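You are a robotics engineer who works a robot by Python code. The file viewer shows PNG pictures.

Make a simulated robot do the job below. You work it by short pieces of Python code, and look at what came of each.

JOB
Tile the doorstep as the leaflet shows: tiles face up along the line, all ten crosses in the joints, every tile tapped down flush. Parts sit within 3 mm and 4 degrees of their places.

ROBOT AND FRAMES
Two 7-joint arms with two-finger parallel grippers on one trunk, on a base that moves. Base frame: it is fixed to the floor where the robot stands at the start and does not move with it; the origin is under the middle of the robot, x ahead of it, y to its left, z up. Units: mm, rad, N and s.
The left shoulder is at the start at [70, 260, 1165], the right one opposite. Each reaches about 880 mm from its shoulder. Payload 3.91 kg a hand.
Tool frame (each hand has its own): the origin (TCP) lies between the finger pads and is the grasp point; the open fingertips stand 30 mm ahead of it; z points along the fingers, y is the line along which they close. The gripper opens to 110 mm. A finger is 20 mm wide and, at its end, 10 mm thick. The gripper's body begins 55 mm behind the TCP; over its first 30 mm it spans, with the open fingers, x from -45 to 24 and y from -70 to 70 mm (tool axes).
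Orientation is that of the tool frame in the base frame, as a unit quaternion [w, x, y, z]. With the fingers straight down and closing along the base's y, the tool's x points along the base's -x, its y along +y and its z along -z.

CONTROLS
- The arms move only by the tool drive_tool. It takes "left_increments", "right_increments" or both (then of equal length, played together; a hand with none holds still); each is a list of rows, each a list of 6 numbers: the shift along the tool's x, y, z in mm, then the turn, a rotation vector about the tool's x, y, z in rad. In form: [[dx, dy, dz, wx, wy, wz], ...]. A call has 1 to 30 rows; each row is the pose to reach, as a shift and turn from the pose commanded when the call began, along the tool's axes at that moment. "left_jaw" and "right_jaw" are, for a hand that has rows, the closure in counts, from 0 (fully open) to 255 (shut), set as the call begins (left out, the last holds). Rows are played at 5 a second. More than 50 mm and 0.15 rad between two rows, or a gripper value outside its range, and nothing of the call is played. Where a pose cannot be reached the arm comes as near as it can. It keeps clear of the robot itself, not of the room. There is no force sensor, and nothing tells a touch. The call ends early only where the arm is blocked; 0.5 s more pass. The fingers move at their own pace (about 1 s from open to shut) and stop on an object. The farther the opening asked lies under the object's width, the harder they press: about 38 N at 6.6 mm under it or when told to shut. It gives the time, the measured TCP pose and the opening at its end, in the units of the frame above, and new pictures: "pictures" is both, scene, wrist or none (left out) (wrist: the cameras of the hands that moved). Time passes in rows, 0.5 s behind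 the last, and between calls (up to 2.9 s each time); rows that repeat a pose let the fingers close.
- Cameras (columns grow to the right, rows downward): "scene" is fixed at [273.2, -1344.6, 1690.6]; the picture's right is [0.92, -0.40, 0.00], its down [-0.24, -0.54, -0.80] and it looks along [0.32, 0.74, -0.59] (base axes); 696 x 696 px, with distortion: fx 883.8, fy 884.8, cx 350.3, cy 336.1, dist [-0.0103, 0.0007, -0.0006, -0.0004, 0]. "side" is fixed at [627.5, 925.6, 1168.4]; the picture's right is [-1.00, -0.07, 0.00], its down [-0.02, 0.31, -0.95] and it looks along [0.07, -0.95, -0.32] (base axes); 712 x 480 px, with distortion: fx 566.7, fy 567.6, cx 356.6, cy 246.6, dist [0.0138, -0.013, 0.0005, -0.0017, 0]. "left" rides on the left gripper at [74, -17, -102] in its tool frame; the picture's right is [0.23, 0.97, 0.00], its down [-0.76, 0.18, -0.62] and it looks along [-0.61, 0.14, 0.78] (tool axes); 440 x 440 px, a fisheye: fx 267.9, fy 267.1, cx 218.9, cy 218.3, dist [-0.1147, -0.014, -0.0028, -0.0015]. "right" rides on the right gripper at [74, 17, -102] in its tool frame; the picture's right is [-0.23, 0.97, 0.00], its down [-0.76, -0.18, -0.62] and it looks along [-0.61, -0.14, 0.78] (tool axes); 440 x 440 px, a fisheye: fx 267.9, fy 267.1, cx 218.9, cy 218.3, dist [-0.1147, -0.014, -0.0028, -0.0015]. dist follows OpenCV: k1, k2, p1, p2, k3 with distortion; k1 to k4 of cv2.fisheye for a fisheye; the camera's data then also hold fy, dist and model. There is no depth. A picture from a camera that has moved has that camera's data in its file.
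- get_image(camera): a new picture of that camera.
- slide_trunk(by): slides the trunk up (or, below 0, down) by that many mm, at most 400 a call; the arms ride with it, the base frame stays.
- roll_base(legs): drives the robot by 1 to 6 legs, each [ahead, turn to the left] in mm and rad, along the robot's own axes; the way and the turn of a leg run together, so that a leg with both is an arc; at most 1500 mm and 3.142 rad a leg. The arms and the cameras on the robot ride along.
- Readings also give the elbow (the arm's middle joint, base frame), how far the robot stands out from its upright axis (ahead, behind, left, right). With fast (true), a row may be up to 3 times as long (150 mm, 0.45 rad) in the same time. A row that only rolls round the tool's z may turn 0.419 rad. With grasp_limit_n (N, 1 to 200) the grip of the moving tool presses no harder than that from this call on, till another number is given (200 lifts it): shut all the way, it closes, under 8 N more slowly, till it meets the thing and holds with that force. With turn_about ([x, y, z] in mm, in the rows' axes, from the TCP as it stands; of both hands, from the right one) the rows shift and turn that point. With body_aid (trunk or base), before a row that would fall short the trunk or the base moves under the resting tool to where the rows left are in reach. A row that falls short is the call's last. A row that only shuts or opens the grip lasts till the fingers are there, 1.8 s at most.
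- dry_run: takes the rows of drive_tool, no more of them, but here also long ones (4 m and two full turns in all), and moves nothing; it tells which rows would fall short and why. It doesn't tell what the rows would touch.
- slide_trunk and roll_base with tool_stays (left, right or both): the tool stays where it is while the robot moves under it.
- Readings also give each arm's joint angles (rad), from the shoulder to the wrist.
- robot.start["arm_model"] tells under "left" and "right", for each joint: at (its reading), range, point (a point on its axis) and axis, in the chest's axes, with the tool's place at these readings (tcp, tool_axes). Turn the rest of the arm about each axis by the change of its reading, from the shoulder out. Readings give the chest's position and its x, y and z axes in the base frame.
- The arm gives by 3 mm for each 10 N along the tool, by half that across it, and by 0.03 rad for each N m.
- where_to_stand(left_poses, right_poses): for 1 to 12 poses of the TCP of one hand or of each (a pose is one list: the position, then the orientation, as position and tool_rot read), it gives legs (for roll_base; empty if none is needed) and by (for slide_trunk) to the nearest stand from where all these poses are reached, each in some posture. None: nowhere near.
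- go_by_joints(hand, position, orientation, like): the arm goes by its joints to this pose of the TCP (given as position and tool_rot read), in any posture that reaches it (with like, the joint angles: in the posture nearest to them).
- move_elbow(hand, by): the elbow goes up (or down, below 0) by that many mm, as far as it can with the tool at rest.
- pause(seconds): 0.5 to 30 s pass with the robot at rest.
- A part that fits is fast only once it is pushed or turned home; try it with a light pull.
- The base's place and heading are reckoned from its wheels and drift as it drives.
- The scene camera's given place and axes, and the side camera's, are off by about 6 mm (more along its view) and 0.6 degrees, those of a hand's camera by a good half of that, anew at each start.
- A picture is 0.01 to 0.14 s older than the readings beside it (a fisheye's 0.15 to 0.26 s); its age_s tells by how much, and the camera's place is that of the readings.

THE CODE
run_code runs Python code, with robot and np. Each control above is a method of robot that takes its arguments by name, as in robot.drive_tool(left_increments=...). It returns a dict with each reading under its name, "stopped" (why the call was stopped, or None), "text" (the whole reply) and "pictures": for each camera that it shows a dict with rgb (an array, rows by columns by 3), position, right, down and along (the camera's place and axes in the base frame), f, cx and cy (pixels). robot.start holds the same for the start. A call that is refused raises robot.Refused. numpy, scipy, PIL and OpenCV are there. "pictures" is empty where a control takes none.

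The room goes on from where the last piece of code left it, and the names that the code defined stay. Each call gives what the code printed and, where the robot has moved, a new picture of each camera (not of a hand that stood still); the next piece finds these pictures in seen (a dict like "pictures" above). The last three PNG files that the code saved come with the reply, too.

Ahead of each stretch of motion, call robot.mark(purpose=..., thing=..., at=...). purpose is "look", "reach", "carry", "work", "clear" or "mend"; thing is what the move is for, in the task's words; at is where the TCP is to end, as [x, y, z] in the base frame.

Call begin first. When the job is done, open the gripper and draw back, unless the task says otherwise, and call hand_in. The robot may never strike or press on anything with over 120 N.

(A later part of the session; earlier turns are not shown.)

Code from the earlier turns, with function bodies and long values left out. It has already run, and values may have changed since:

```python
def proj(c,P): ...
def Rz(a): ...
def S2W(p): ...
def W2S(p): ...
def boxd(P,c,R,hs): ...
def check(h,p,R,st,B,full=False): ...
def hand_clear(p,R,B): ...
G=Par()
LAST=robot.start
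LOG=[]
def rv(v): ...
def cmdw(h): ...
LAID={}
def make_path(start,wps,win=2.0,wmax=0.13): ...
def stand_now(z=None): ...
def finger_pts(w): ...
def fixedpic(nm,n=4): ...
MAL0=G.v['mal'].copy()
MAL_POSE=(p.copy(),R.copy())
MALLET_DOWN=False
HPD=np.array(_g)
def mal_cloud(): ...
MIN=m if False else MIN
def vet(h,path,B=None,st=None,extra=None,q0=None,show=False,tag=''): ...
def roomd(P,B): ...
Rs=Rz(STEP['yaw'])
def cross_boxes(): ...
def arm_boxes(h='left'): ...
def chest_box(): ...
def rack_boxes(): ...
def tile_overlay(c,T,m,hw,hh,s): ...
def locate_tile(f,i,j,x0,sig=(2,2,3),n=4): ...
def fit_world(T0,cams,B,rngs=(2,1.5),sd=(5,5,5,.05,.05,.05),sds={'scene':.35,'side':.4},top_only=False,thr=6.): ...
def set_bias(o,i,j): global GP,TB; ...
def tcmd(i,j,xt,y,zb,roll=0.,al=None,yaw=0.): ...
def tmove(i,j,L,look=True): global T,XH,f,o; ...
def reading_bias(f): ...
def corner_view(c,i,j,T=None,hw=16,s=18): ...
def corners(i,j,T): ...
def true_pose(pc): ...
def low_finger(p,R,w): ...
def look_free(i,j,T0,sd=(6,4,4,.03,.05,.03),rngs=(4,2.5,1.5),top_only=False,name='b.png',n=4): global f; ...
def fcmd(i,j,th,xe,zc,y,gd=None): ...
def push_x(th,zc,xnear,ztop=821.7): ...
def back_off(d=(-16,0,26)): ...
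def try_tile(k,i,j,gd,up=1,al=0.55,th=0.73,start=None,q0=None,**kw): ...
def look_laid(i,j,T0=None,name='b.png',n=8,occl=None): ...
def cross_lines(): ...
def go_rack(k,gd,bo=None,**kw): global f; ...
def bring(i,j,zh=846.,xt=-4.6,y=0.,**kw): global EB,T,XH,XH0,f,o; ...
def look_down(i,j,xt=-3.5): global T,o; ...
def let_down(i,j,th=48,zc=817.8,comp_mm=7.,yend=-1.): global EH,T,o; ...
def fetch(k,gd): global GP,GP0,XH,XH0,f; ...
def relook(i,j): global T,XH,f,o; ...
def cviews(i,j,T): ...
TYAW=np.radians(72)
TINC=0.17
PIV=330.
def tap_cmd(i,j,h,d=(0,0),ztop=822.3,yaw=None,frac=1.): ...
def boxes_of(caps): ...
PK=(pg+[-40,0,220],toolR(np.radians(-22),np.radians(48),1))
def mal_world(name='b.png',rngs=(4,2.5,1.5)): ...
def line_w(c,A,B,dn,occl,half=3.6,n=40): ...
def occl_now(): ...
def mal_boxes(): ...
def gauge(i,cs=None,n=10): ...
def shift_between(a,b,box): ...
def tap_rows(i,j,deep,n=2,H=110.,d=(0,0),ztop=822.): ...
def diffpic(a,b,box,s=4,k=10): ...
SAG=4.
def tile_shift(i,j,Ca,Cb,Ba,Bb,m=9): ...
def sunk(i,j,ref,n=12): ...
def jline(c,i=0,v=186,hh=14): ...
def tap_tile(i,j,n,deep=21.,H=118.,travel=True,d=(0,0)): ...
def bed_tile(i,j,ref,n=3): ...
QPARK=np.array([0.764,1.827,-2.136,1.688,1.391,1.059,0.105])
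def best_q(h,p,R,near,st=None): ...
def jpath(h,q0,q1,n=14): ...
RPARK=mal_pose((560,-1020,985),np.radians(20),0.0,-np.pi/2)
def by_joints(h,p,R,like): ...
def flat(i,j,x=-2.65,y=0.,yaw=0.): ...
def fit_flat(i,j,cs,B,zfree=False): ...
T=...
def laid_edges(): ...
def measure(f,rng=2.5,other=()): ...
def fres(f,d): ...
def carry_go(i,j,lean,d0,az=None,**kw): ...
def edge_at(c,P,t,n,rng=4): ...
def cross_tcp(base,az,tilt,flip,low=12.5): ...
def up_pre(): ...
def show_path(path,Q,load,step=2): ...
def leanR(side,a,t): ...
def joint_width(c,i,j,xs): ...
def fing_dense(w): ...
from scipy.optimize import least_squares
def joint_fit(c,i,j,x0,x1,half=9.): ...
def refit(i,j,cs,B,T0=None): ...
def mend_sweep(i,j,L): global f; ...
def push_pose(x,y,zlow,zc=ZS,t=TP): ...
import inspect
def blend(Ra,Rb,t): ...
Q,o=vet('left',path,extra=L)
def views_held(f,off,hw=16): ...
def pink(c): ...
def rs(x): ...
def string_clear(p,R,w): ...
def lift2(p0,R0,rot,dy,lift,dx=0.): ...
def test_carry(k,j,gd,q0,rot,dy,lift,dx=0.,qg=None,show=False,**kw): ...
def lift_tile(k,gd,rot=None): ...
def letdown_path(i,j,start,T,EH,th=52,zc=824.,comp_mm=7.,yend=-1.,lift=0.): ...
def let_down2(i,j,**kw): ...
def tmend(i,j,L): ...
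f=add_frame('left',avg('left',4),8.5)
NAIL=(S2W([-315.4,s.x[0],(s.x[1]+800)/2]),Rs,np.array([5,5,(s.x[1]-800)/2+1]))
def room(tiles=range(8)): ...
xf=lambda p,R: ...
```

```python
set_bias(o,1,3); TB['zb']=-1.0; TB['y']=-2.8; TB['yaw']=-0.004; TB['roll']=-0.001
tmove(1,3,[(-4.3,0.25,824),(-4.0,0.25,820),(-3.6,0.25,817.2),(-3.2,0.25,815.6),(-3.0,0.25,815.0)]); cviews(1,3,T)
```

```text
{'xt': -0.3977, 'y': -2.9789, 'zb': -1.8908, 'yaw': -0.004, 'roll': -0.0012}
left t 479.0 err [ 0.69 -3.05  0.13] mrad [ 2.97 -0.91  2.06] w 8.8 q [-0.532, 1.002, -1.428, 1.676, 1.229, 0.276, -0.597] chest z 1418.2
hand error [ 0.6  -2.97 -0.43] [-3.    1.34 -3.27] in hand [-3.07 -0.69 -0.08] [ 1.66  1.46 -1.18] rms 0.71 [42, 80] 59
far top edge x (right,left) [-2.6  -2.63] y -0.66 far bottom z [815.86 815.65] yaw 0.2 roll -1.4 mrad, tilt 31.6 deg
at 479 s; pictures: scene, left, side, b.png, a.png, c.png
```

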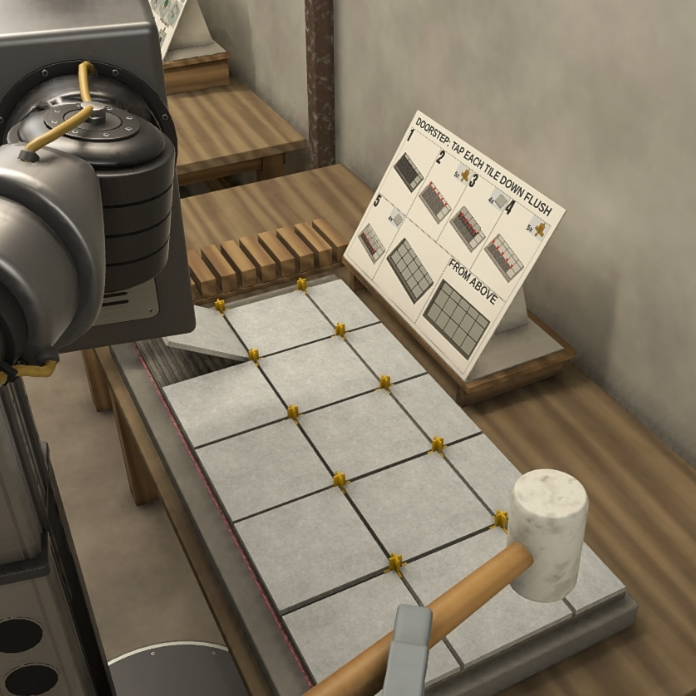

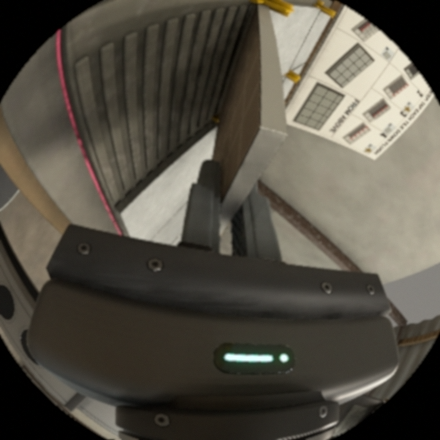

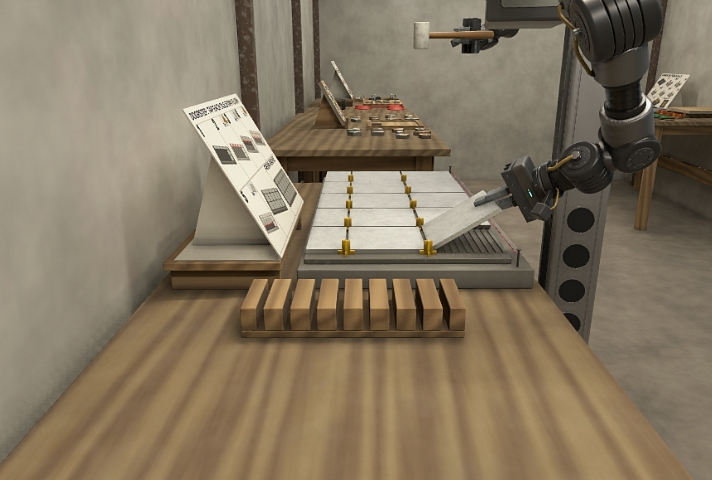

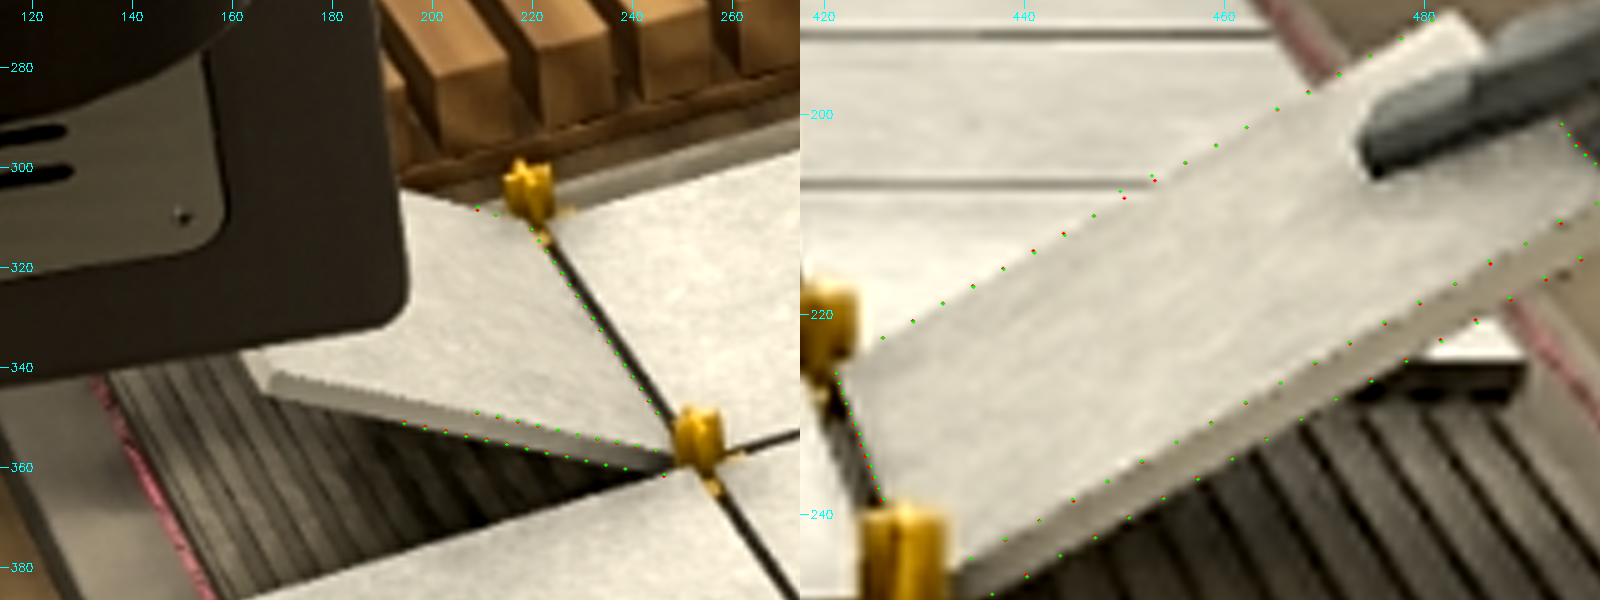

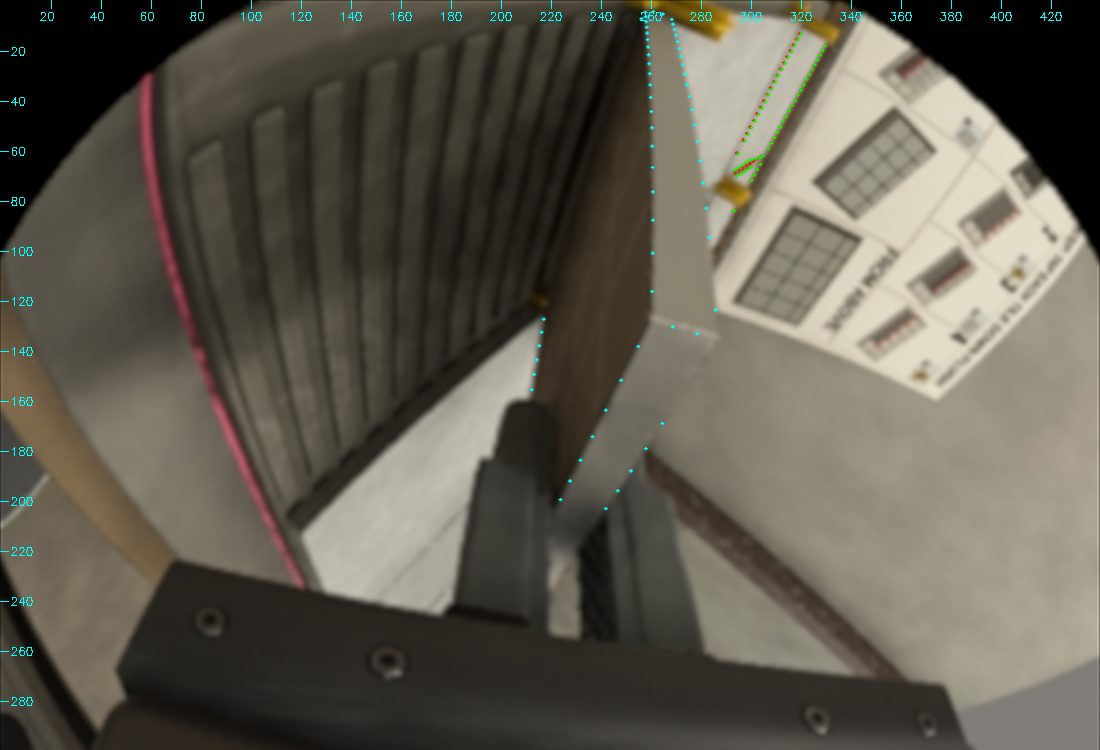

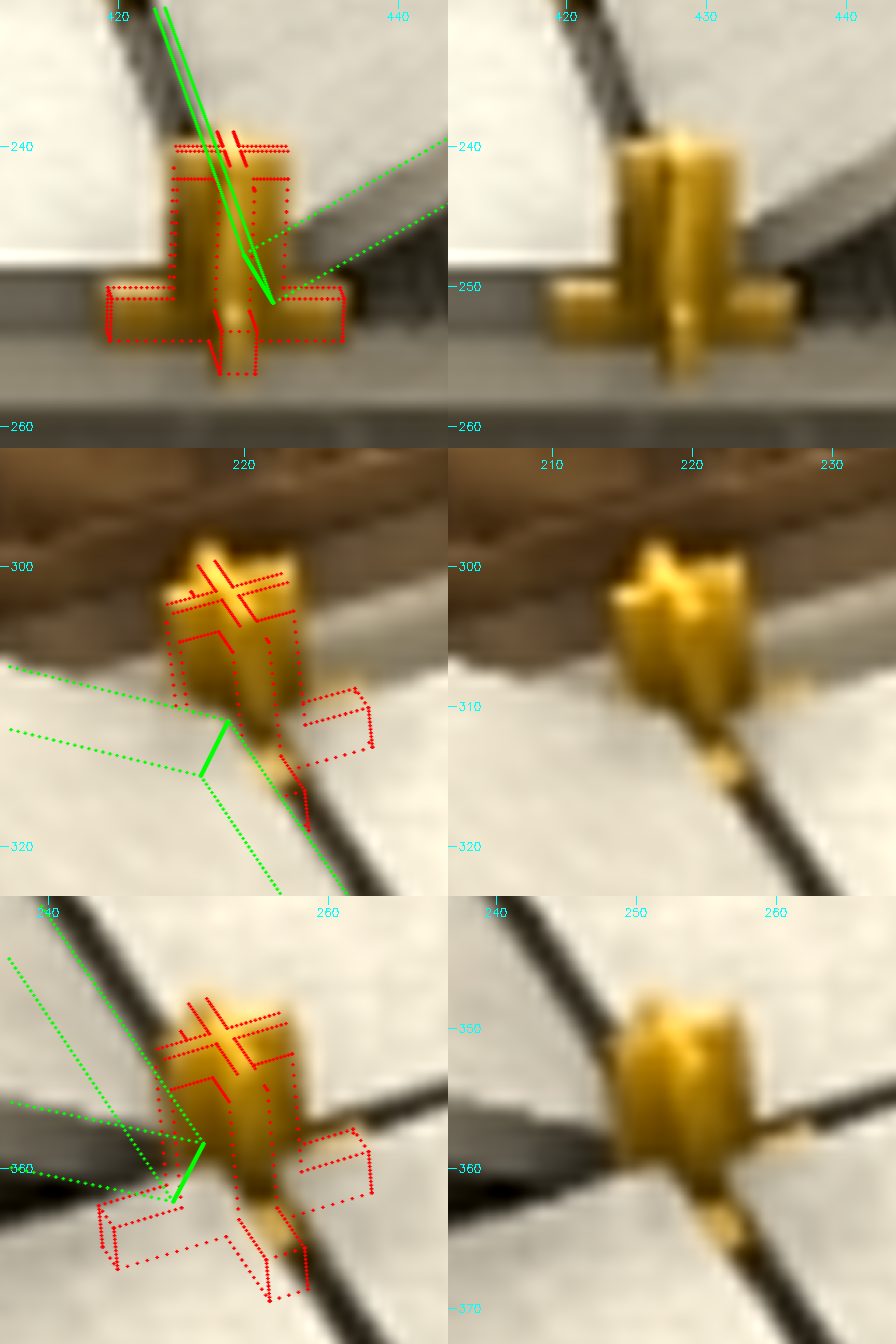

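```python
EH=np.array([0.5,-2.4,-0.9,-0.003,0.000,-0.003])
let_down2(1,3,th=52,zc=824.6,yend=-3.); cviews(1,3,T)
```

```text
after opening: lowest 819.3 corner -124.42006472702951 1.0995158245772245 to -160.70399704903295
string [ 5.7  6.2  8.9 12.2 15.5 14.3  8.7  2.8  5.4  7.3]
left 15 rows: joint margin 0.24@0, chest 163@5, arm-room 124@5, hand-room 49@5, load-room -0@5, miss 0.0 mm 0.000 rad end q [-0.46  1.16 -1.48  1.89  0.95  0.04 -0.48] max dq 0.09
dry: every row is in reach
left t 483.6 err [ 0.51 -1.67 -1.09] mrad [ 2.61 -1.21  1.72] w 110.0 q [-0.468, 1.161, -1.456, 1.892, 0.939, 0.037, -0.49] chest z 1418.2
rms 0.20 [36, 58]
far top edge x (right,left) [-2.24 -2.47] y 0.89 far bottom z [813.99 814.68] yaw 1.5 roll 4.6 mrad, tilt 0.0 deg
local [-1.39 -2.59 -2.51] [-2.37 -7.   -2.06] sd [0.75 0.57 0.41] rms 0.73 n 145
(np.float64(822.6756509232154), array([-317.53,  540.22,  828.89]))
at 484 s; pictures: scene, left, side, b.png, c.png
```

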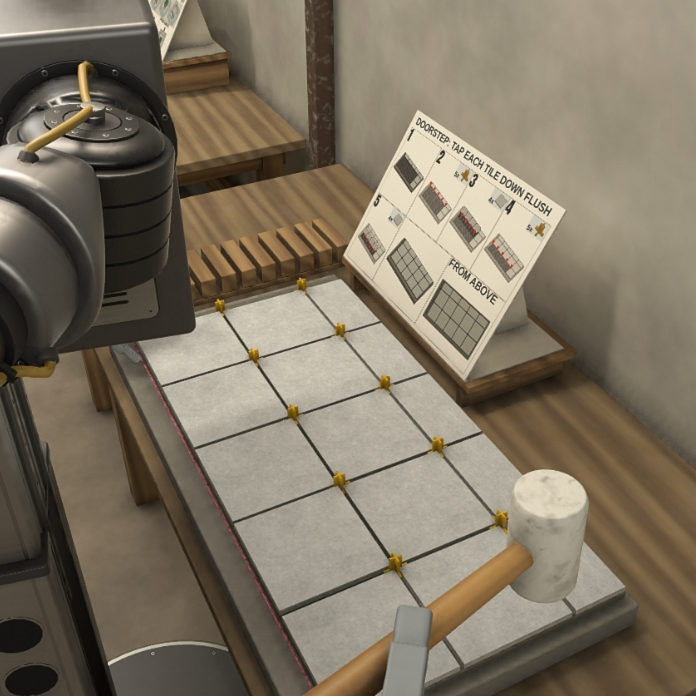

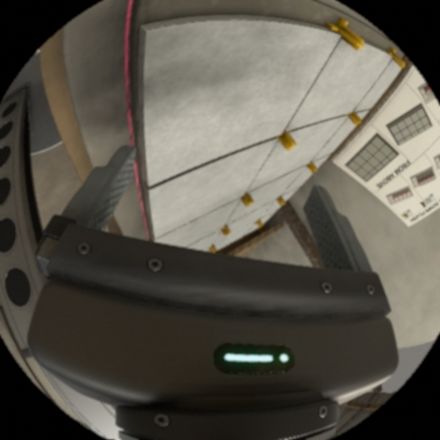

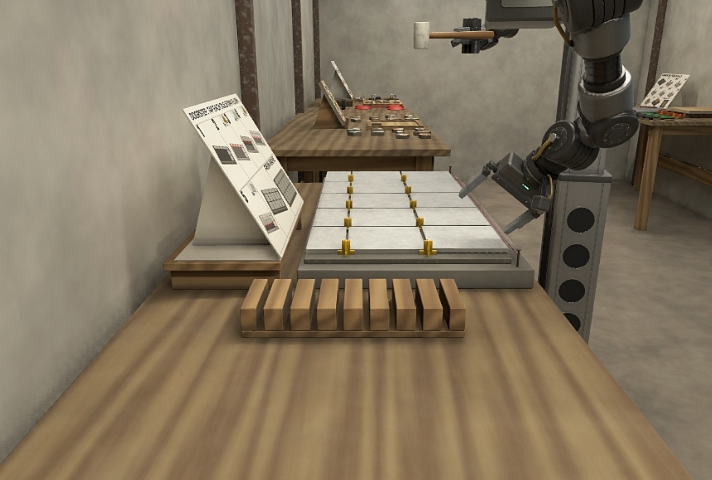

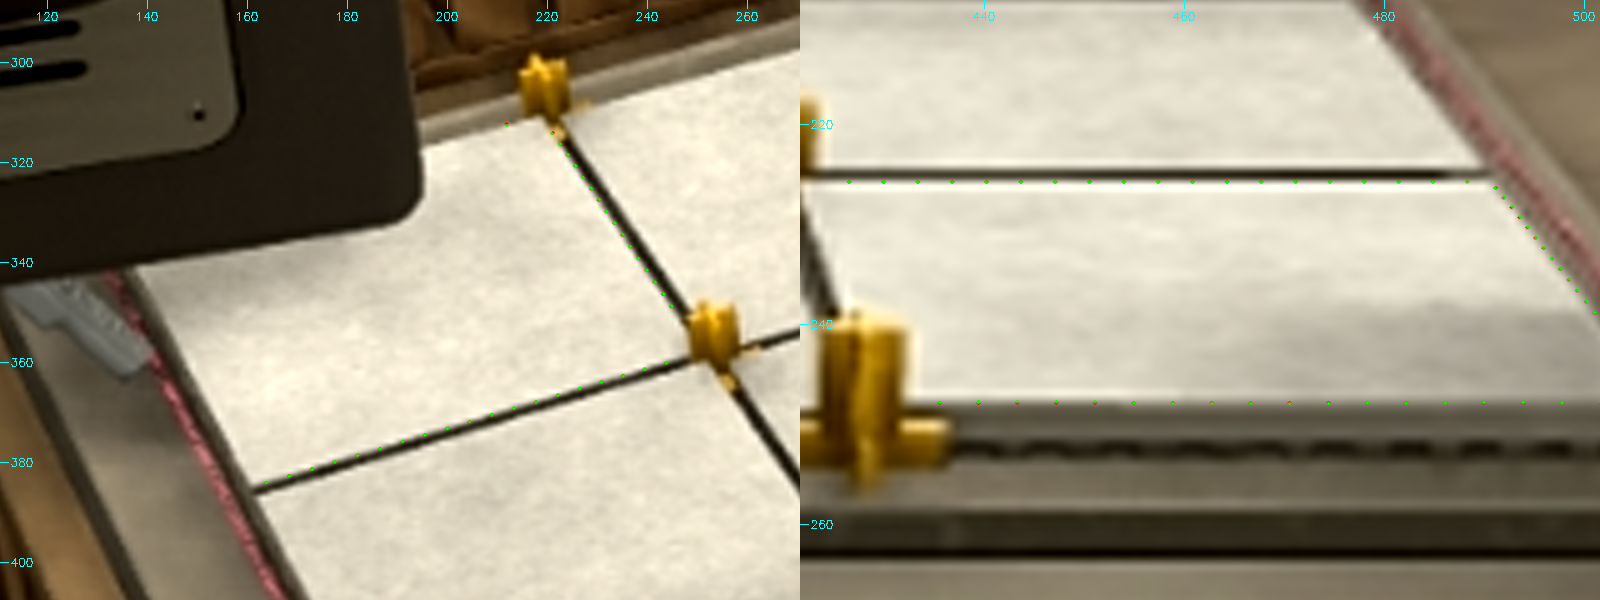

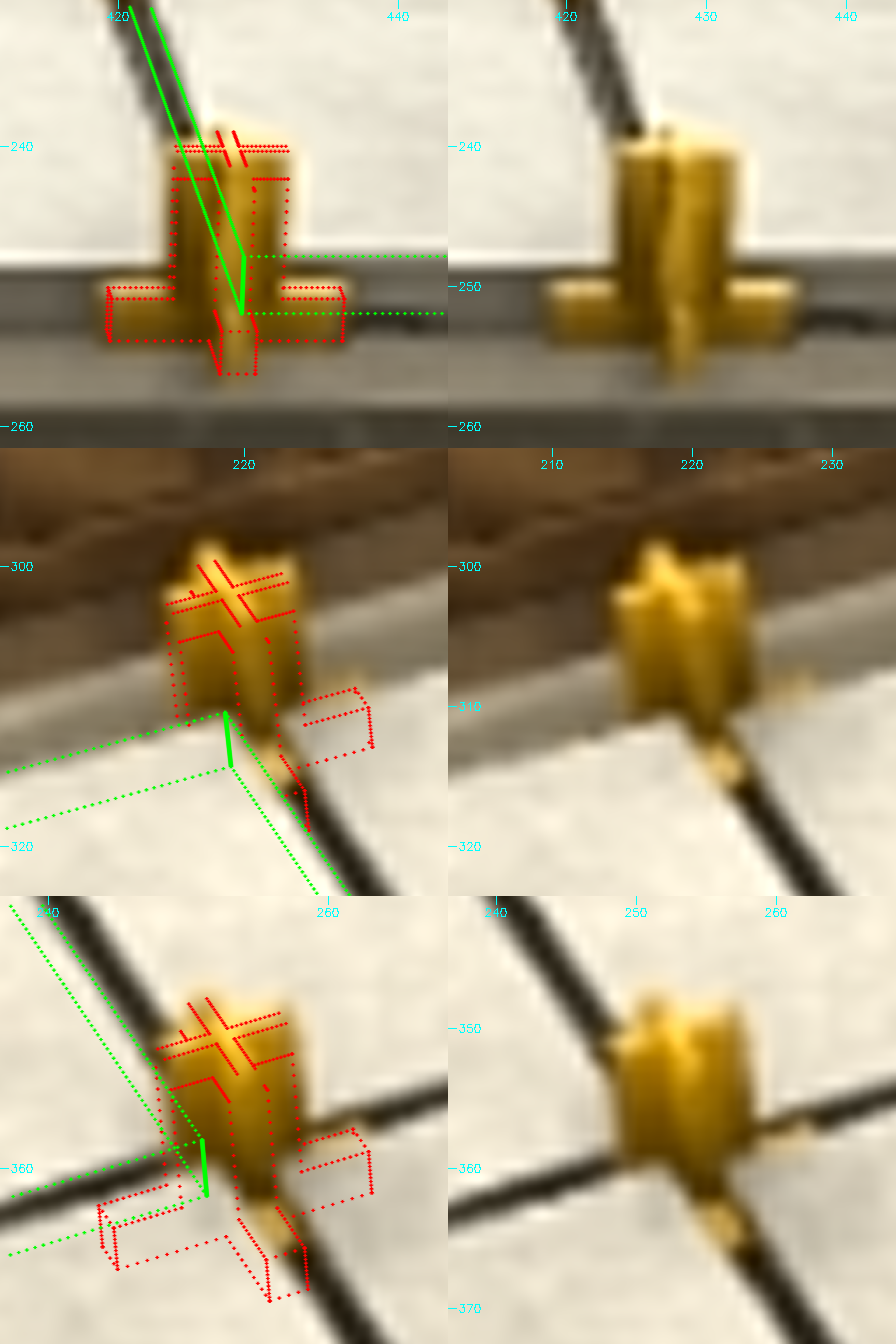

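```python
LAID[1,3]=T
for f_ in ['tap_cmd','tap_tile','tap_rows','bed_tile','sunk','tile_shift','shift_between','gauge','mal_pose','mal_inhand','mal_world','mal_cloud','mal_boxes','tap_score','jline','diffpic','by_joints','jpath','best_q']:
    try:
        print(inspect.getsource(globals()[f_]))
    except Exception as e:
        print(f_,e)
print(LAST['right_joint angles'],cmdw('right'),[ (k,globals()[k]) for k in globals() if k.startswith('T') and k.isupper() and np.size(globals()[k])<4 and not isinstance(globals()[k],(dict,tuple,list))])
```

```text
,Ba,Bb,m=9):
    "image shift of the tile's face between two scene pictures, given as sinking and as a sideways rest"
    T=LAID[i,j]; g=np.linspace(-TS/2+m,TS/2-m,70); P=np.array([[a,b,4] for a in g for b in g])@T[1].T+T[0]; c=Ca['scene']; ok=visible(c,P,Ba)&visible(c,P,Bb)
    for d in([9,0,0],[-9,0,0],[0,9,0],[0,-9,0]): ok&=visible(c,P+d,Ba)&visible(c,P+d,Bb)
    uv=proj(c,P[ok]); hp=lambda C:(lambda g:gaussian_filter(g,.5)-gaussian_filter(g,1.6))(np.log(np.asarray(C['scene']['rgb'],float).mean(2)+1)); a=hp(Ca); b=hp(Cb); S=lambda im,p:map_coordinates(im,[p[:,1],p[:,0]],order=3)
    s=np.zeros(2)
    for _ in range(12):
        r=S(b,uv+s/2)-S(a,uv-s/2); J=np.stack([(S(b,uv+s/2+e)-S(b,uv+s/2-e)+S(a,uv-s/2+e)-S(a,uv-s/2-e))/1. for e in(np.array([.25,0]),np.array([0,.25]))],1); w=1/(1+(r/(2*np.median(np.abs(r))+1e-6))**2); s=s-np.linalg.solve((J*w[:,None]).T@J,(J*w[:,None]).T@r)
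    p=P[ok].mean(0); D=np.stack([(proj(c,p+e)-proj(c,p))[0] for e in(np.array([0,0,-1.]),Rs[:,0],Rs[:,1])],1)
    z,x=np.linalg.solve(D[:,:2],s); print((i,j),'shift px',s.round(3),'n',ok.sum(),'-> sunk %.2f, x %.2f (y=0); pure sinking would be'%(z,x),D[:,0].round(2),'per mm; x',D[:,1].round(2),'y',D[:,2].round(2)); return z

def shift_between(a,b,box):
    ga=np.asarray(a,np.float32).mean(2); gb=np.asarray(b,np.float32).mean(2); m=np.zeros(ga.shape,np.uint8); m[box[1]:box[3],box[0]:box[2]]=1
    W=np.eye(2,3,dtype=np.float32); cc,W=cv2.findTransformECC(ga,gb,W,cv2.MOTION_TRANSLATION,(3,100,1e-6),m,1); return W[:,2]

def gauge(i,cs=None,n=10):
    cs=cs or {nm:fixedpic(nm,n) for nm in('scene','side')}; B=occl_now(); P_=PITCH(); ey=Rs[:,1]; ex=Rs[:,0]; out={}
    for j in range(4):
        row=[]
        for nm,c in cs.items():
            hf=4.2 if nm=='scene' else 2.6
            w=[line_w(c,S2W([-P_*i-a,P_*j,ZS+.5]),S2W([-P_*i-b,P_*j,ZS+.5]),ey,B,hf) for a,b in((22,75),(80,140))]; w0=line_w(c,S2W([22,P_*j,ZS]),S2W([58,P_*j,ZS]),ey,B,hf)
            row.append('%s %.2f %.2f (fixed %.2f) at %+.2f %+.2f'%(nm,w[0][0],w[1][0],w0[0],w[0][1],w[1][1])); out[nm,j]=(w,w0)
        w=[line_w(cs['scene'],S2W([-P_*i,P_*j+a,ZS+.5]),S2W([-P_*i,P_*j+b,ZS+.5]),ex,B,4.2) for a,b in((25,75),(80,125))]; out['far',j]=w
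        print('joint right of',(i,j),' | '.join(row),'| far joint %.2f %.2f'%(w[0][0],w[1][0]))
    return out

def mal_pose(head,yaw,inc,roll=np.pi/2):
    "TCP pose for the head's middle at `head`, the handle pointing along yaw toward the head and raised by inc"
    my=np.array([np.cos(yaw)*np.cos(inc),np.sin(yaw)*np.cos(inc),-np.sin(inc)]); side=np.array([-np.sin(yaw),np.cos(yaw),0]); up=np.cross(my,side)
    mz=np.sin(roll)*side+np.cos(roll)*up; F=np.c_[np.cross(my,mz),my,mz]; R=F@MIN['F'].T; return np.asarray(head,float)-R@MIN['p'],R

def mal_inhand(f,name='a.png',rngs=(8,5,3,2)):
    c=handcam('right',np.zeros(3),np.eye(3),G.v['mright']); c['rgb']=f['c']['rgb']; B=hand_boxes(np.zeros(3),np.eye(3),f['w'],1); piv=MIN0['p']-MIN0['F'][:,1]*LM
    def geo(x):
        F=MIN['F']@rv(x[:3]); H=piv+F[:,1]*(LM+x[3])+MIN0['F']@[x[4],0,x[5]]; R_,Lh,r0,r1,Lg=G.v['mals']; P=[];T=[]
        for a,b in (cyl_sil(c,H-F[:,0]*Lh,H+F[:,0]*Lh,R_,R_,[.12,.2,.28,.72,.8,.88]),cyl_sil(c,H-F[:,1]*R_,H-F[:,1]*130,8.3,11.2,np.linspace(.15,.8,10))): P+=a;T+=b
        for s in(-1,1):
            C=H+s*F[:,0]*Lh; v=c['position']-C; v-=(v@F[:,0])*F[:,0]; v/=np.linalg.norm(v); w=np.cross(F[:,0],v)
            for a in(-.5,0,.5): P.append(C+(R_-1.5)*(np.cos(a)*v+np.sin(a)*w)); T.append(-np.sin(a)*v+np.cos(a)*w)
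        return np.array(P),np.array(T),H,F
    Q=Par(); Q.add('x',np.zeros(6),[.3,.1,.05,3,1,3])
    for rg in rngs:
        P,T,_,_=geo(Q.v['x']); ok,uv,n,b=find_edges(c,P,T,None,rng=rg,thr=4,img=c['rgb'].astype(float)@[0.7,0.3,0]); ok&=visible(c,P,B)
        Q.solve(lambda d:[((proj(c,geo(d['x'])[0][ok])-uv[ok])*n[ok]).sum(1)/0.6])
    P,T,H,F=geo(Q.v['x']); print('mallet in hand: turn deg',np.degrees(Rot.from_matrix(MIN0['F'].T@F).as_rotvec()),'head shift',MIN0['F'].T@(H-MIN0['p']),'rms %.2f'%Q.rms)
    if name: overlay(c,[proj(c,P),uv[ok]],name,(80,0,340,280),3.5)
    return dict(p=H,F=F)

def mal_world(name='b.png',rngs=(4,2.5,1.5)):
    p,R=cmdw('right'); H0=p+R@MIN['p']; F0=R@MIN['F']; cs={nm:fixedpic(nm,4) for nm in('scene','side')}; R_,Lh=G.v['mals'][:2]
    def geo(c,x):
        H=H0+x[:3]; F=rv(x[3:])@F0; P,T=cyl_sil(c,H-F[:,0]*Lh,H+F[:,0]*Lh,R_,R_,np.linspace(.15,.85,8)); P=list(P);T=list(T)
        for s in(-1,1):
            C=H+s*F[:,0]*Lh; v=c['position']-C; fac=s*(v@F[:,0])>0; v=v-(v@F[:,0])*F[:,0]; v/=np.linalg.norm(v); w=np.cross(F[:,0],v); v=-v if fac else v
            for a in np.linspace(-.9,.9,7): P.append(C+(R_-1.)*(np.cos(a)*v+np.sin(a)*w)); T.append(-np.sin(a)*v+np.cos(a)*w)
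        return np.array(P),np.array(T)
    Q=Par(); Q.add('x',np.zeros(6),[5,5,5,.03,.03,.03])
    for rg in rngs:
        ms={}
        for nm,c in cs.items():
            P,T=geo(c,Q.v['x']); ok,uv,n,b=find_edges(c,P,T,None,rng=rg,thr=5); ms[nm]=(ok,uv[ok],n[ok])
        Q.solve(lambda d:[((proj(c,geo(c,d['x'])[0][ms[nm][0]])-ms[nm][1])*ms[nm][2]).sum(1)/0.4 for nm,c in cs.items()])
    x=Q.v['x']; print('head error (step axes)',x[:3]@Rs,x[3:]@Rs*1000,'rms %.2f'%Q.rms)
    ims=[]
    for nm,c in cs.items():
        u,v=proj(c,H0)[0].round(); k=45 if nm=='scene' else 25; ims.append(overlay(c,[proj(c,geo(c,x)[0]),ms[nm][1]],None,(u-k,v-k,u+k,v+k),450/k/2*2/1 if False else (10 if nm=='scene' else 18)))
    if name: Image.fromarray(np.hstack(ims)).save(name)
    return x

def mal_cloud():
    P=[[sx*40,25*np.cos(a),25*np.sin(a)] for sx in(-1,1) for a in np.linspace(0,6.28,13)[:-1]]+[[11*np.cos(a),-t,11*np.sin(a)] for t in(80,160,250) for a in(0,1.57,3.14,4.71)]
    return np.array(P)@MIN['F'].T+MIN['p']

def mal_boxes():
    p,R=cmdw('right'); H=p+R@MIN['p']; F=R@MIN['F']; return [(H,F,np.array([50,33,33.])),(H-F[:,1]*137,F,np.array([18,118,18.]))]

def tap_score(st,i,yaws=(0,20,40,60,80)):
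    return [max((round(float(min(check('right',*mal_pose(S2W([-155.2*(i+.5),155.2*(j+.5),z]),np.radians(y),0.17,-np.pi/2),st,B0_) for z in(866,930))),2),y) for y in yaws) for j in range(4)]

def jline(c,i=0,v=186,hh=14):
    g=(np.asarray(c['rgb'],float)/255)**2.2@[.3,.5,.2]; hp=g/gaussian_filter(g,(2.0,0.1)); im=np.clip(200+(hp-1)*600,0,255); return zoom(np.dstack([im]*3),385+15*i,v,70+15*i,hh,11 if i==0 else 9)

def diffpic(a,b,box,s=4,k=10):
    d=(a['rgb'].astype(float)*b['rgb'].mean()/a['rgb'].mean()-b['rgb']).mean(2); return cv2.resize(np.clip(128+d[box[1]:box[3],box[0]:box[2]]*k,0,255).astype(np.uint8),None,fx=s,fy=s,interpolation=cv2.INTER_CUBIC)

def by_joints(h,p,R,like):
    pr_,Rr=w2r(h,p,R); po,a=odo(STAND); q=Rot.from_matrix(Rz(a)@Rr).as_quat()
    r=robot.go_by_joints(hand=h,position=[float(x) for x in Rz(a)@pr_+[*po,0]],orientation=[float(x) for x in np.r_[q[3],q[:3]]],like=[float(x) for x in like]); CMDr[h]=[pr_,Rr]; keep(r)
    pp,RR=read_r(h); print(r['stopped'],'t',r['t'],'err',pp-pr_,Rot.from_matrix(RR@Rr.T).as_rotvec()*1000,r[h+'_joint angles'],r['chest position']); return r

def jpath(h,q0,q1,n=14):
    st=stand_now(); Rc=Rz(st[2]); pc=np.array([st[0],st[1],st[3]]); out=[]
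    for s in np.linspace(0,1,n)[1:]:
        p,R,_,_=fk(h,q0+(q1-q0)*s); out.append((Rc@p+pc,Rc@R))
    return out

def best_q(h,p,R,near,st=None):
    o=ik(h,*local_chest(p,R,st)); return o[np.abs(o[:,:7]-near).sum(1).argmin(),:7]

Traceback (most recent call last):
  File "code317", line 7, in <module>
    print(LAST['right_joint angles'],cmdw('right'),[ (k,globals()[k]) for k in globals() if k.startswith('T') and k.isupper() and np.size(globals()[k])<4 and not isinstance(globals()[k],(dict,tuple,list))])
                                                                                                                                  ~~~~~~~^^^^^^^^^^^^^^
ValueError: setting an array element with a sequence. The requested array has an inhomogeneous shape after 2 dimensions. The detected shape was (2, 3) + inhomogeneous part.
at 484 s; pictures: none, as the robot has not moved
```

```python
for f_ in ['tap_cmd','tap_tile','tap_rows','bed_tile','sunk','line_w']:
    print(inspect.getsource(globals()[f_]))
print(LAST['right_joint angles'],cmdw('right'),MIN,MAL_POSE,MAL0,MALLET_DOWN)
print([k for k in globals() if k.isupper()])
```

```text
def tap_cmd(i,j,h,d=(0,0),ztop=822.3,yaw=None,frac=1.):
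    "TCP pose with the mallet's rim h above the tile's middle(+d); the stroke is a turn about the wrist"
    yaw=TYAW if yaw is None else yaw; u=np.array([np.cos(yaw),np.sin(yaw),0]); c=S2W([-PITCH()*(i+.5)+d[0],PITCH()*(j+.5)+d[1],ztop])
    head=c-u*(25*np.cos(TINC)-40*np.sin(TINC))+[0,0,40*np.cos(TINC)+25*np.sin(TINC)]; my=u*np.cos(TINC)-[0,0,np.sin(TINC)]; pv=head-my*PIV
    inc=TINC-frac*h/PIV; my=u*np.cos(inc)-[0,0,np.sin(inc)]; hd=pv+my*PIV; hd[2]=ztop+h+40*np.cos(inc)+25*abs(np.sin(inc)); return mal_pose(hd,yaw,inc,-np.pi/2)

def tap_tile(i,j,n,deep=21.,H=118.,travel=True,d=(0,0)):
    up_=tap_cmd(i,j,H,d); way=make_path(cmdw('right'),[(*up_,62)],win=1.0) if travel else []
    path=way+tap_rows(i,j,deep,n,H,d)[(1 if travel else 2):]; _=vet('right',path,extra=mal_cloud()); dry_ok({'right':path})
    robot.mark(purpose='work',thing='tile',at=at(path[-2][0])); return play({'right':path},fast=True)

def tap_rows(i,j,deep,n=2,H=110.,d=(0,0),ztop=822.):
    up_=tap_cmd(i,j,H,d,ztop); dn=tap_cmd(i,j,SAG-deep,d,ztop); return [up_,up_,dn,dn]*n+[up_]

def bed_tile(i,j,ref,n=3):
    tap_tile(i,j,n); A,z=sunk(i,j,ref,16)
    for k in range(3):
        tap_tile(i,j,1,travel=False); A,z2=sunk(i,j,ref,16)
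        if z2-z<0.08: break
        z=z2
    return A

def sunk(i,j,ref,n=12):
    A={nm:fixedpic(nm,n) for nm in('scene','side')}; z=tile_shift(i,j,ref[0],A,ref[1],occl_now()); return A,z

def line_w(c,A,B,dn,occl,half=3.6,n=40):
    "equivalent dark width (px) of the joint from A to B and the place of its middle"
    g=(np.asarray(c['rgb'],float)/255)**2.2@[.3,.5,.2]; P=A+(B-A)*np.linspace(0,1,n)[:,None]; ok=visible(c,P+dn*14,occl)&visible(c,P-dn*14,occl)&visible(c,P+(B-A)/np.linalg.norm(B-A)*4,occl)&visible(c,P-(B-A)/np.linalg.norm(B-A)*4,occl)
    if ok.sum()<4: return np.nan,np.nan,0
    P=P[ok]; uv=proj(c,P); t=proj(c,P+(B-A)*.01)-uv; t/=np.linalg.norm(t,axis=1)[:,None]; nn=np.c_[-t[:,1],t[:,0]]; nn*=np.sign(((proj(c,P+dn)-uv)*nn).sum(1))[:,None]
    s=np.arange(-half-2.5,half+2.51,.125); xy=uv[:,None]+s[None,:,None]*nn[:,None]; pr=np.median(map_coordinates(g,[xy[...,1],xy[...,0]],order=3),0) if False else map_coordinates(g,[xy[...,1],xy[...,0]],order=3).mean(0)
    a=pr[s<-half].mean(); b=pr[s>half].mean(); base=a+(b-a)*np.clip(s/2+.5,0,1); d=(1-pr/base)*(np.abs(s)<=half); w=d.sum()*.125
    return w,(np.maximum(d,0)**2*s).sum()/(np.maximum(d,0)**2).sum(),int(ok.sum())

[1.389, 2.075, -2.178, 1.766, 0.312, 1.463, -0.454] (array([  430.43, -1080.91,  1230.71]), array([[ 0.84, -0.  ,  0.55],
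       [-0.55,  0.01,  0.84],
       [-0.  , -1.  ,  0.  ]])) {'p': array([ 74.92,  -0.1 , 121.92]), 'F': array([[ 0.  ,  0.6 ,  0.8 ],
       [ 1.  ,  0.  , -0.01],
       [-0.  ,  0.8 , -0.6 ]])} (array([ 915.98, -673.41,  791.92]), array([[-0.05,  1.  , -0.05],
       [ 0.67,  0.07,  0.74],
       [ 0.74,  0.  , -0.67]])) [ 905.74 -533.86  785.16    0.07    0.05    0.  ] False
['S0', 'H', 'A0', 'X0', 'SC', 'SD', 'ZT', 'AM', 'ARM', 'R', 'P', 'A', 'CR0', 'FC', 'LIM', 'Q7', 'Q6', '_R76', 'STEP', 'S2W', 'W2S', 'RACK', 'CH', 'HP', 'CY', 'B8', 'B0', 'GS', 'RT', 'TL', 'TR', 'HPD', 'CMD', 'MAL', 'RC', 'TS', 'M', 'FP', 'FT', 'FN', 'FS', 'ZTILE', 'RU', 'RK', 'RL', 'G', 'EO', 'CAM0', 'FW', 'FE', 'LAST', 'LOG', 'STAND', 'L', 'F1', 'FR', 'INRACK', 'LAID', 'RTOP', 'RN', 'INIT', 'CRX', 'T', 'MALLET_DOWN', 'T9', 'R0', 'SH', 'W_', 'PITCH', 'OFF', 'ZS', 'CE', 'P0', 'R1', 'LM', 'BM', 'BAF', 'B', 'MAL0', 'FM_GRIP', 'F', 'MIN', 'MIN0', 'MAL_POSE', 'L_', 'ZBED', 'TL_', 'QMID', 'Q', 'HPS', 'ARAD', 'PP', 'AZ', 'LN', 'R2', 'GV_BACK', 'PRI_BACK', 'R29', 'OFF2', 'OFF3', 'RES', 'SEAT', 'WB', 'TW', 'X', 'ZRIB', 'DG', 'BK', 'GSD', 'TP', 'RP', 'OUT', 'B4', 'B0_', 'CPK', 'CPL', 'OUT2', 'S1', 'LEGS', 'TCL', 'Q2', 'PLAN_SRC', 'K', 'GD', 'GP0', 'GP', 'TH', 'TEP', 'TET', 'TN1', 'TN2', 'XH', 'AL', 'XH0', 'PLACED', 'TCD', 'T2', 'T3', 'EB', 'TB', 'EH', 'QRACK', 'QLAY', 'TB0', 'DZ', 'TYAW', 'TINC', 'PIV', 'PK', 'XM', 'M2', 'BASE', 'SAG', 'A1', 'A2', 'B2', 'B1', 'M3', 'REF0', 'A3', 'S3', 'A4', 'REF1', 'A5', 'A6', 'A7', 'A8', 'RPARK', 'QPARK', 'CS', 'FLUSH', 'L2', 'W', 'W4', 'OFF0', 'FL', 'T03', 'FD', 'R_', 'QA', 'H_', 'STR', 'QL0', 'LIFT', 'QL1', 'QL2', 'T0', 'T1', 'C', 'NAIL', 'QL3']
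at 484 s; pictures: none, as the robot has not moved
```

```python
print(np.degrees(TYAW),TINC,PIV,SAG,RPARK,QPARK,PK)
c=fixedpic('side',4); s=least_squares(lambda x:proj(c,S2W([-315.4,x[0],833]))[0]-[450.3,165.7],[-170.]); print('right nail',s.x,s.fun)
NAIL2=(S2W([-315.4,-150,817]),Rs,np.array([5,40,17.]))
STRB=(S2W([-315.4,250,811]),Rs,np.array([2,410,11.]))
B=room([])+[NAIL2,STRB]+cross_boxes(); st0=stand_now()
for cz in(1120,1170,1220,1270):
    st=(*st0[:3],cz)
    for yd in(40,52,62,72,82):
        row=[]
        for j in range(4):
            P=[tap_cmd(1,j,h,yaw=np.radians(yd)) for h in(118,0,SAG-21)]; row.append((round(float(min(check('right',p,R,st,B) for p,R in P)),2),round(float(hand_clear(*P[2],B)))))
        print(cz,yd,row)
```

```text
72.0 0.17 330.0 4.0 (array([  430.54, -1080.96,   984.71]), array([[ 0.84, -0.  ,  0.55],
       [-0.55,  0.01,  0.84],
       [-0.  , -1.  ,  0.  ]])) [ 0.76  1.83 -2.14  1.69  1.39  1.06  0.1 ] (array([ 848.08,  140.68, 1023.57]), array([[ 0.62, -0.37,  0.69],
       [-0.25, -0.93, -0.28],
       [ 0.74,  0.  , -0.67]]))
right nail [-164.93] [-0.5   0.41]
1120 40 [(-1.0, 16), (-1.0, 27), (-1.0, 27), (-0.31, 27)]
1120 52 [(-1.0, -1), (-1.0, 12), (-1.0, 12), (-0.29, 12)]
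1120 62 [(0.1, 4), (-1.0, 13), (-1.0, 13), (-0.18, 13)]
1120 72 [(0.21, 13), (0.01, 8), (0.08, 8), (-0.08, 8)]
1120 82 [(0.35, 13), (0.16, 13), (0.22, 13), (0.19, 13)]
1170 40 [(0.02, 16), (-1.0, 27), (-0.14, 27), (0.03, 27)]
1170 52 [(0.11, -1), (-1.0, 12), (-0.11, 12), (-0.09, 12)]
1170 62 [(0.21, 4), (0.02, 13), (-0.03, 13), (-0.11, 13)]
1170 72 [(0.33, 13), (0.13, 8), (0.18, 8), (0.03, 8)]
1170 82 [(0.45, 13), (0.27, 13), (0.27, 13), (0.23, 13)]
1220 40 [(0.16, 16), (0.05, 27), (0.19, 27), (0.12, 27)]
1220 52 [(0.25, -1), (0.09, 12), (0.18, 12), (0.14, 12)]
1220 62 [(0.35, 4), (0.16, 13), (0.23, 13), (0.19, 13)]
1220 72 [(0.46, 13), (0.28, 8), (0.29, 8), (0.23, 8)]
1220 82 [(0.57, 13), (0.29, 13), (0.27, 13), (0.27, 13)]
1270 40 [(0.33, 16), (0.21, 27), (0.35, 27), (0.15, 27)]
1270 52 [(0.3, -1), (0.25, 12), (0.29, 12), (0.2, 12)]
1270 62 [(0.35, 4), (0.22, 13), (0.29, 13), (0.2, 13)]
1270 72 [(0.54, 13), (0.29, 8), (0.29, 8), (0.23, 8)]
1270 82 [(0.57, 13), (0.29, 13), (0.27, 13), (0.25, 13)]
at 484 s; pictures: none, as the robot has not moved
```

```python
for cz in(1270,1320,1370,1416):
    st=(*st0[:3],cz)
    for yd in(62,72,82,92):
        row=[]
        for j in range(4):
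            P=[tap_cmd(1,j,h,yaw=np.radians(yd)) for h in(118,0,SAG-21)]; row.append((round(float(min(check('right',p,R,st,B) for p,R in P)),2),round(float(hand_clear(*P[2],B)))))
        print(cz,yd,row)
for yd in(72,82):
  for j in(0,1,3):
    for h in(0,SAG-21):
        p,R=tap_cmd(1,j,h,yaw=np.radians(yd)); P=HPD@R.T+p; d=[boxd(P,*b).min() for b in B]; k=int(np.argmin(d)); print(yd,j,h,'nearest',k,len(B),round(d[k],1),W2S(P[P[:,2].argmin()]).round())
print([ (l[0],l[1]) if False else None for l in LOG[:0]]); print(type(LOG[-1]), LOG[-1].keys() if isinstance(LOG[-1],dict) else LOG[-1])
```

```text
1270 62 [(0.35, 4), (0.22, 13), (0.29, 13), (0.2, 13)]
1270 72 [(0.54, 13), (0.29, 8), (0.29, 8), (0.23, 8)]
1270 82 [(0.57, 13), (0.29, 13), (0.27, 13), (0.25, 13)]
1270 92 [(0.49, 13), (0.29, 1), (0.29, 1), (0.23, 1)]
1320 62 [(0.35, 4), (0.22, 13), (0.29, 13), (0.21, 13)]
1320 72 [(0.54, 13), (0.29, 8), (0.29, 8), (0.19, 8)]
1320 82 [(0.57, 13), (0.29, 13), (0.27, 13), (0.19, 13)]
1320 92 [(0.39, 13), (0.29, 1), (0.29, 1), (0.16, 1)]
1370 62 [(0.35, 4), (0.22, 13), (0.29, 13), (0.18, 13)]
1370 72 [(0.54, 13), (0.29, 8), (0.29, 8), (0.13, 8)]
1370 82 [(0.55, 13), (0.29, 13), (0.27, 13), (0.11, 13)]
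1370 92 [(0.23, 13), (0.29, 1), (0.29, 1), (0.06, 1)]
1416 62 [(0.35, 4), (0.22, 13), (0.29, 13), (0.13, 13)]
1416 72 [(0.54, 13), (0.29, 8), (0.29, 8), (0.07, 8)]
1416 82 [(0.43, 13), (0.29, 13), (0.27, 13), (0.01, 13)]
1416 92 [(0.26, 13), (0.29, 1), (0.29, 1), (-0.08, 1)]
72 0 0 nearest 1 21 19.7 [-246. -129.  840.]
72 0 -17.0 nearest 1 21 12.8 [-248. -133.  833.]
72 1 0 nearest 16 21 16.0 [-246.   26.  840.]
72 1 -17.0 nearest 16 21 8.5 [-248.   22.  833.]
72 3 0 nearest 18 21 16.0 [-246.  336.  840.]
72 3 -17.0 nearest 18 21 8.5 [-248.  332.  833.]
82 0 0 nearest 1 21 19.7 [-210. -128.  840.]
82 0 -17.0 nearest 1 21 12.8 [-211. -133.  833.]
82 1 0 nearest 1 21 19.7 [-210.   27.  840.]
82 1 -17.0 nearest 1 21 12.8 [-211.   22.  833.]
82 3 0 nearest 1 21 19.7 [-210.  337.  840.]
82 3 -17.0 nearest 1 21 12.8 [-211.  333.  833.]
[]
<class 'dict'> dict_keys(['stopped', 't', 'left_position', 'left_tool_rot', 'left_grip_width', 'left_joint angles', 'left_elbow', 'right_position', 'right_tool_rot', 'right_grip_width', 'right_joint angles', 'right_elbow', "left joints allow a turn about the tool's z of", 'trunk travel left (down, up)', 'robot x, y, heading', 'stands out', 'chest position', 'chest axes', 'cmd', 'stand'])
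at 484 s; pictures: none, as the robot has not moved
```

```python
print(len(HPD))
HD=np.vstack([HPD,fing_dense(22)])
st=(*st0[:3],1280.)
for yd in(45,50,55,60,65,70,75,80,85):
    row=[]
    for j in(0,1,3):
        P=[tap_cmd(1,j,h,yaw=np.radians(yd)) for h in(118,60,0,SAG-21)]; X=np.vstack([HD@R.T+p for p,R in P])
        row.append((round(roomd(X,cross_boxes()).min()),round(roomd(X,[STRB,NAIL2,NAIL]).min()),round(float(min(check('right',p,R,st,room([])) for p,R in P)),2)))
    print(yd,[tuple(float(v) for v in r_) for r_ in row])
```

```text
168
45 [(169.0, 21.0, 0.4), (102.0, 27.0, 0.26), (102.0, 27.0, 0.18)]
50 [(162.0, 5.0, 0.44), (81.0, 14.0, 0.29), (81.0, 14.0, 0.2)]
55 [(154.0, 2.0, 0.48), (60.0, 12.0, 0.3), (60.0, 12.0, 0.21)]
60 [(146.0, 3.0, 0.52), (39.0, 15.0, 0.29), (39.0, 15.0, 0.21)]
65 [(137.0, 6.0, 0.57), (19.0, 18.0, 0.29), (19.0, 18.0, 0.21)]
70 [(128.0, 10.0, 0.59), (8.0, 21.0, 0.29), (8.0, 21.0, 0.22)]
75 [(120.0, 28.0, 0.59), (9.0, 35.0, 0.29), (9.0, 35.0, 0.23)]
80 [(111.0, 48.0, 0.58), (14.0, 48.0, 0.29), (14.0, 48.0, 0.24)]
85 [(101.0, 57.0, 0.55), (18.0, 57.0, 0.29), (18.0, 57.0, 0.24)]
at 484 s; pictures: none, as the robot has not moved
```

```python
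prev=None
for l in LOG:
    q=np.array(l['right_joint angles'])
    if l['t']>200 and (prev is None or np.abs(q-prev).max()>.15): print(l['t'],q,l['chest position'][2],np.round(l['right_position'])); 
    prev=q
CZ=1300.; dzt=CZ-st0[3]; st=(*st0[:3],CZ); TYAWs=TYAW; TYAW=np.radians(84)
p0,R0=cmdw('right'); q0=np.array(LAST['right_joint angles']); start=(p0+[0,0,dzt],R0)
way=make_path(start,[(*tap_cmd(1,0,118),46)]); Qr,o=vet('right',way,st=st,q0=q0,extra=mal_cloud(),B=B); print(np.c_[Qr,[p for p,R in way],o[:,:5]].round(2))
q=Qr[-1]
for j in range(4):
    pth=(make_path(tap_cmd(1,j-1,118),[(*tap_cmd(1,j,118),62)],win=1.) if j else [])+tap_rows(1,j,21,1,118)
    Qt,o=vet('right',pth,st=st,q0=q,extra=mal_cloud(),B=B); print('   stroke dq',(Qt[-3]-Qt[-4]).round(2)); q=Qt[-1]
```

```text
240.5 [ 1.33  1.   -2.02  1.8  -0.09  1.19 -0.74] 1417.1 [ 617. -803. 1166.]
258.8 [ 1.18  0.77 -1.88  1.98  0.1   0.85 -0.67] 1172.2 [ 604. -652.  955.]
264.5 [ 1.11  0.4  -1.82  1.93  0.12  0.53 -0.65] 1170.7 [ 598. -496.  956.]
269.3 [ 1.05  0.   -1.79  1.67  0.12  0.37 -0.63] 1170.4 [ 590. -340.  953.]
274.6 [ 1.38  2.07 -2.19  1.76  0.33  1.46 -0.45] 1172.0 [  403. -1100.   986.]
right 11 rows: joint margin 0.34@1, chest 124@8, arm-room 93@10, hand-room 67@10, load-room 98@10, miss 0.0 mm 0.000 rad end q [ 1.08  0.91 -2.01  1.68 -0.72  1.35 -1.65] max dq 0.30
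[[    1.38     2.04    -2.2      1.78     0.32     1.46    -0.49   432.93 -1072.88  1107.27     0.36   183.85   304.65   290.65   259.15]
 [    1.32     1.96    -2.22     1.8      0.34     1.46    -0.56   440.14 -1049.79  1094.52     0.34   188.75   284.32   273.08   241.23]
 [    1.2      1.84    -2.2      1.83     0.34     1.45    -0.66   449.82 -1018.76  1077.39     0.36   194.25   258.95   239.59   222.22]
 [    1.       1.72    -2.06     1.85     0.26     1.44    -0.81   459.5   -987.72  1060.26     0.51   197.34   236.77   206.4    208.27]
 [    0.86     1.62    -1.86     1.86    -0.02     1.42    -1.04   469.19  -956.69  1043.12     0.59   175.91   216.02   174.16   192.97]
 [    0.86     1.5     -1.79     1.86    -0.32     1.39    -1.26   478.87  -925.66  1025.99     0.61   150.96   195.55   144.11   177.05]
 [    0.93     1.37    -1.81     1.84    -0.51     1.37    -1.41   488.55  -894.63  1008.86     0.64   133.84   175.44   117.39   156.1 ]
 [    0.99     1.23    -1.87     1.8     -0.62     1.35    -1.51   498.23  -863.6    991.72     0.66   126.28   155.71    98.82   138.17]
 [    1.04     1.08    -1.94     1.75    -0.68     1.34    -1.58   507.91  -832.57   974.59     0.63   124.33   135.1     90.08   113.77]
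 [    1.07     0.95    -1.99     1.7     -0.71     1.34    -1.63   515.12  -809.47   961.84     0.58   125.08   104.22    73.34   101.24]
 [    1.08     0.91    -2.01     1.68    -0.72     1.35    -1.65   517.62  -801.44   957.4      0.56   125.8     93.49    66.68    98.35]]
right 5 rows: joint margin 0.56@0, chest 126@0, arm-room 83@3, hand-room 13@2, load-room -16@2, miss 0.0 mm 0.000 rad end q [ 1.07  0.91 -2.    1.68 -0.73  1.35 -1.65] max dq 0.32
   stroke dq [-0.03 -0.03  0.01 -0.06 -0.04 -0.32  0.19]
right 9 rows: joint margin 0.65@0, chest 107@3, arm-room 43@7, hand-room 13@6, load-room -16@6, miss 0.0 mm 0.000 rad end q [ 0.81  0.73 -1.7   1.85 -0.52  0.97 -1.29] max dq 0.28
   stroke dq [ 0.04 -0.04 -0.07 -0.06 -0.11 -0.28  0.14]
right 9 rows: joint margin 0.66@0, chest 84@7, arm-room 40@1, hand-room 13@6, load-room -16@6, miss 0.0 mm 0.000 rad end q [ 0.71  0.4  -1.64  1.79 -0.44  0.69 -1.15] max dq 0.25
   stroke dq [ 0.04 -0.03 -0.07 -0.05 -0.11 -0.25  0.17]
right 9 rows: joint margin 0.39@7, chest 25@7, arm-room 40@1, hand-room 13@6, load-room -16@6, miss 0.0 mm 0.000 rad end q [ 0.66  0.01 -1.65  1.53 -0.41  0.57 -1.12] max dq 0.23
   stroke dq [ 0.04 -0.03 -0.06 -0.06 -0.12 -0.23  0.19]
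at 484 s; pictures: none, as the robot has not moved
```

```python
p0,R0=cmdw('left'); e_=G.v[f['key']]
for pk,az,dp in[((560,110,1230),45,-.3),((620,60,1235),40,-.45),((520,200,1230),55,-.3),((600,150,1235),50,-.5)]:
    Rk=Rz(np.radians(az))@rv(Rs[:,1]*dp)@R0
    path=make_path((p0,R0),[(p0+Rs@[-3,0,3],R0,10),(p0+Rs@[-5,4,45],R0,35),(np.array(pk,float),Rk,48)],win=1.6); Q,o=vet('left',path,extra=finger_pts(110)); 
    print('   low trunk',check('left',np.array(pk)-[0,0,300],Rk,(*st0[:3],1116.),room([])),hand_clear(np.array(pk)-[0,0,300],Rk,room([])),[round(string_clear(p+e_[:3],R,110),1) for p,R in path[:4]])
```

```text
left 13 rows: joint margin 0.04@8, chest 178@12, arm-room 155@0, hand-room 72@0, load-room 18@0, miss 25.1 mm 0.089 rad end q [ 0.21  2.13 -2.08  2.23  1.28 -0.12  0.29] max dq 0.62
   low trunk 0.2743021624420394 102.93387363114668 [np.float64(11.7), np.float64(30.3), np.float64(58.0), np.float64(88.1)]
left 13 rows: joint margin 0.01@7, chest 179@0, arm-room 155@0, hand-room 72@0, load-room 18@0, miss 8.3 mm 0.027 rad end q [ 0.32  2.06 -1.96  2.37  1.26 -0.24 -0.02] max dq 0.94
   low trunk 0.15094705413341725 92.15438143647232 [np.float64(11.6), np.float64(30.0), np.float64(57.3), np.float64(89.4)]
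left 14 rows: joint margin 0.02@5, chest 178@13, arm-room 155@0, hand-room 72@0, load-room 18@0, miss 55.8 mm 0.136 rad end q [ 0.29  2.12 -2.18  1.97  1.25 -0.16  0.58] max dq 1.09
   low trunk 0.3710800000000003 117.93676180383315 [np.float64(11.9), np.float64(31.0), np.float64(57.9), np.float64(84.4)]
left 14 rows: joint margin 0.03@6, chest 179@0, arm-room 155@0, hand-room 72@0, load-room 18@0, miss 115.5 mm 0.233 rad end q [ 0.34  2.06 -2.01  2.14  1.29 -0.32  0.21] max dq 0.90
   low trunk 0.3586980466770835 89.37501033040026 [np.float64(11.6), np.float64(30.0), np.float64(56.2), np.float64(84.5)]
at 484 s; pictures: none, as the robot has not moved
```

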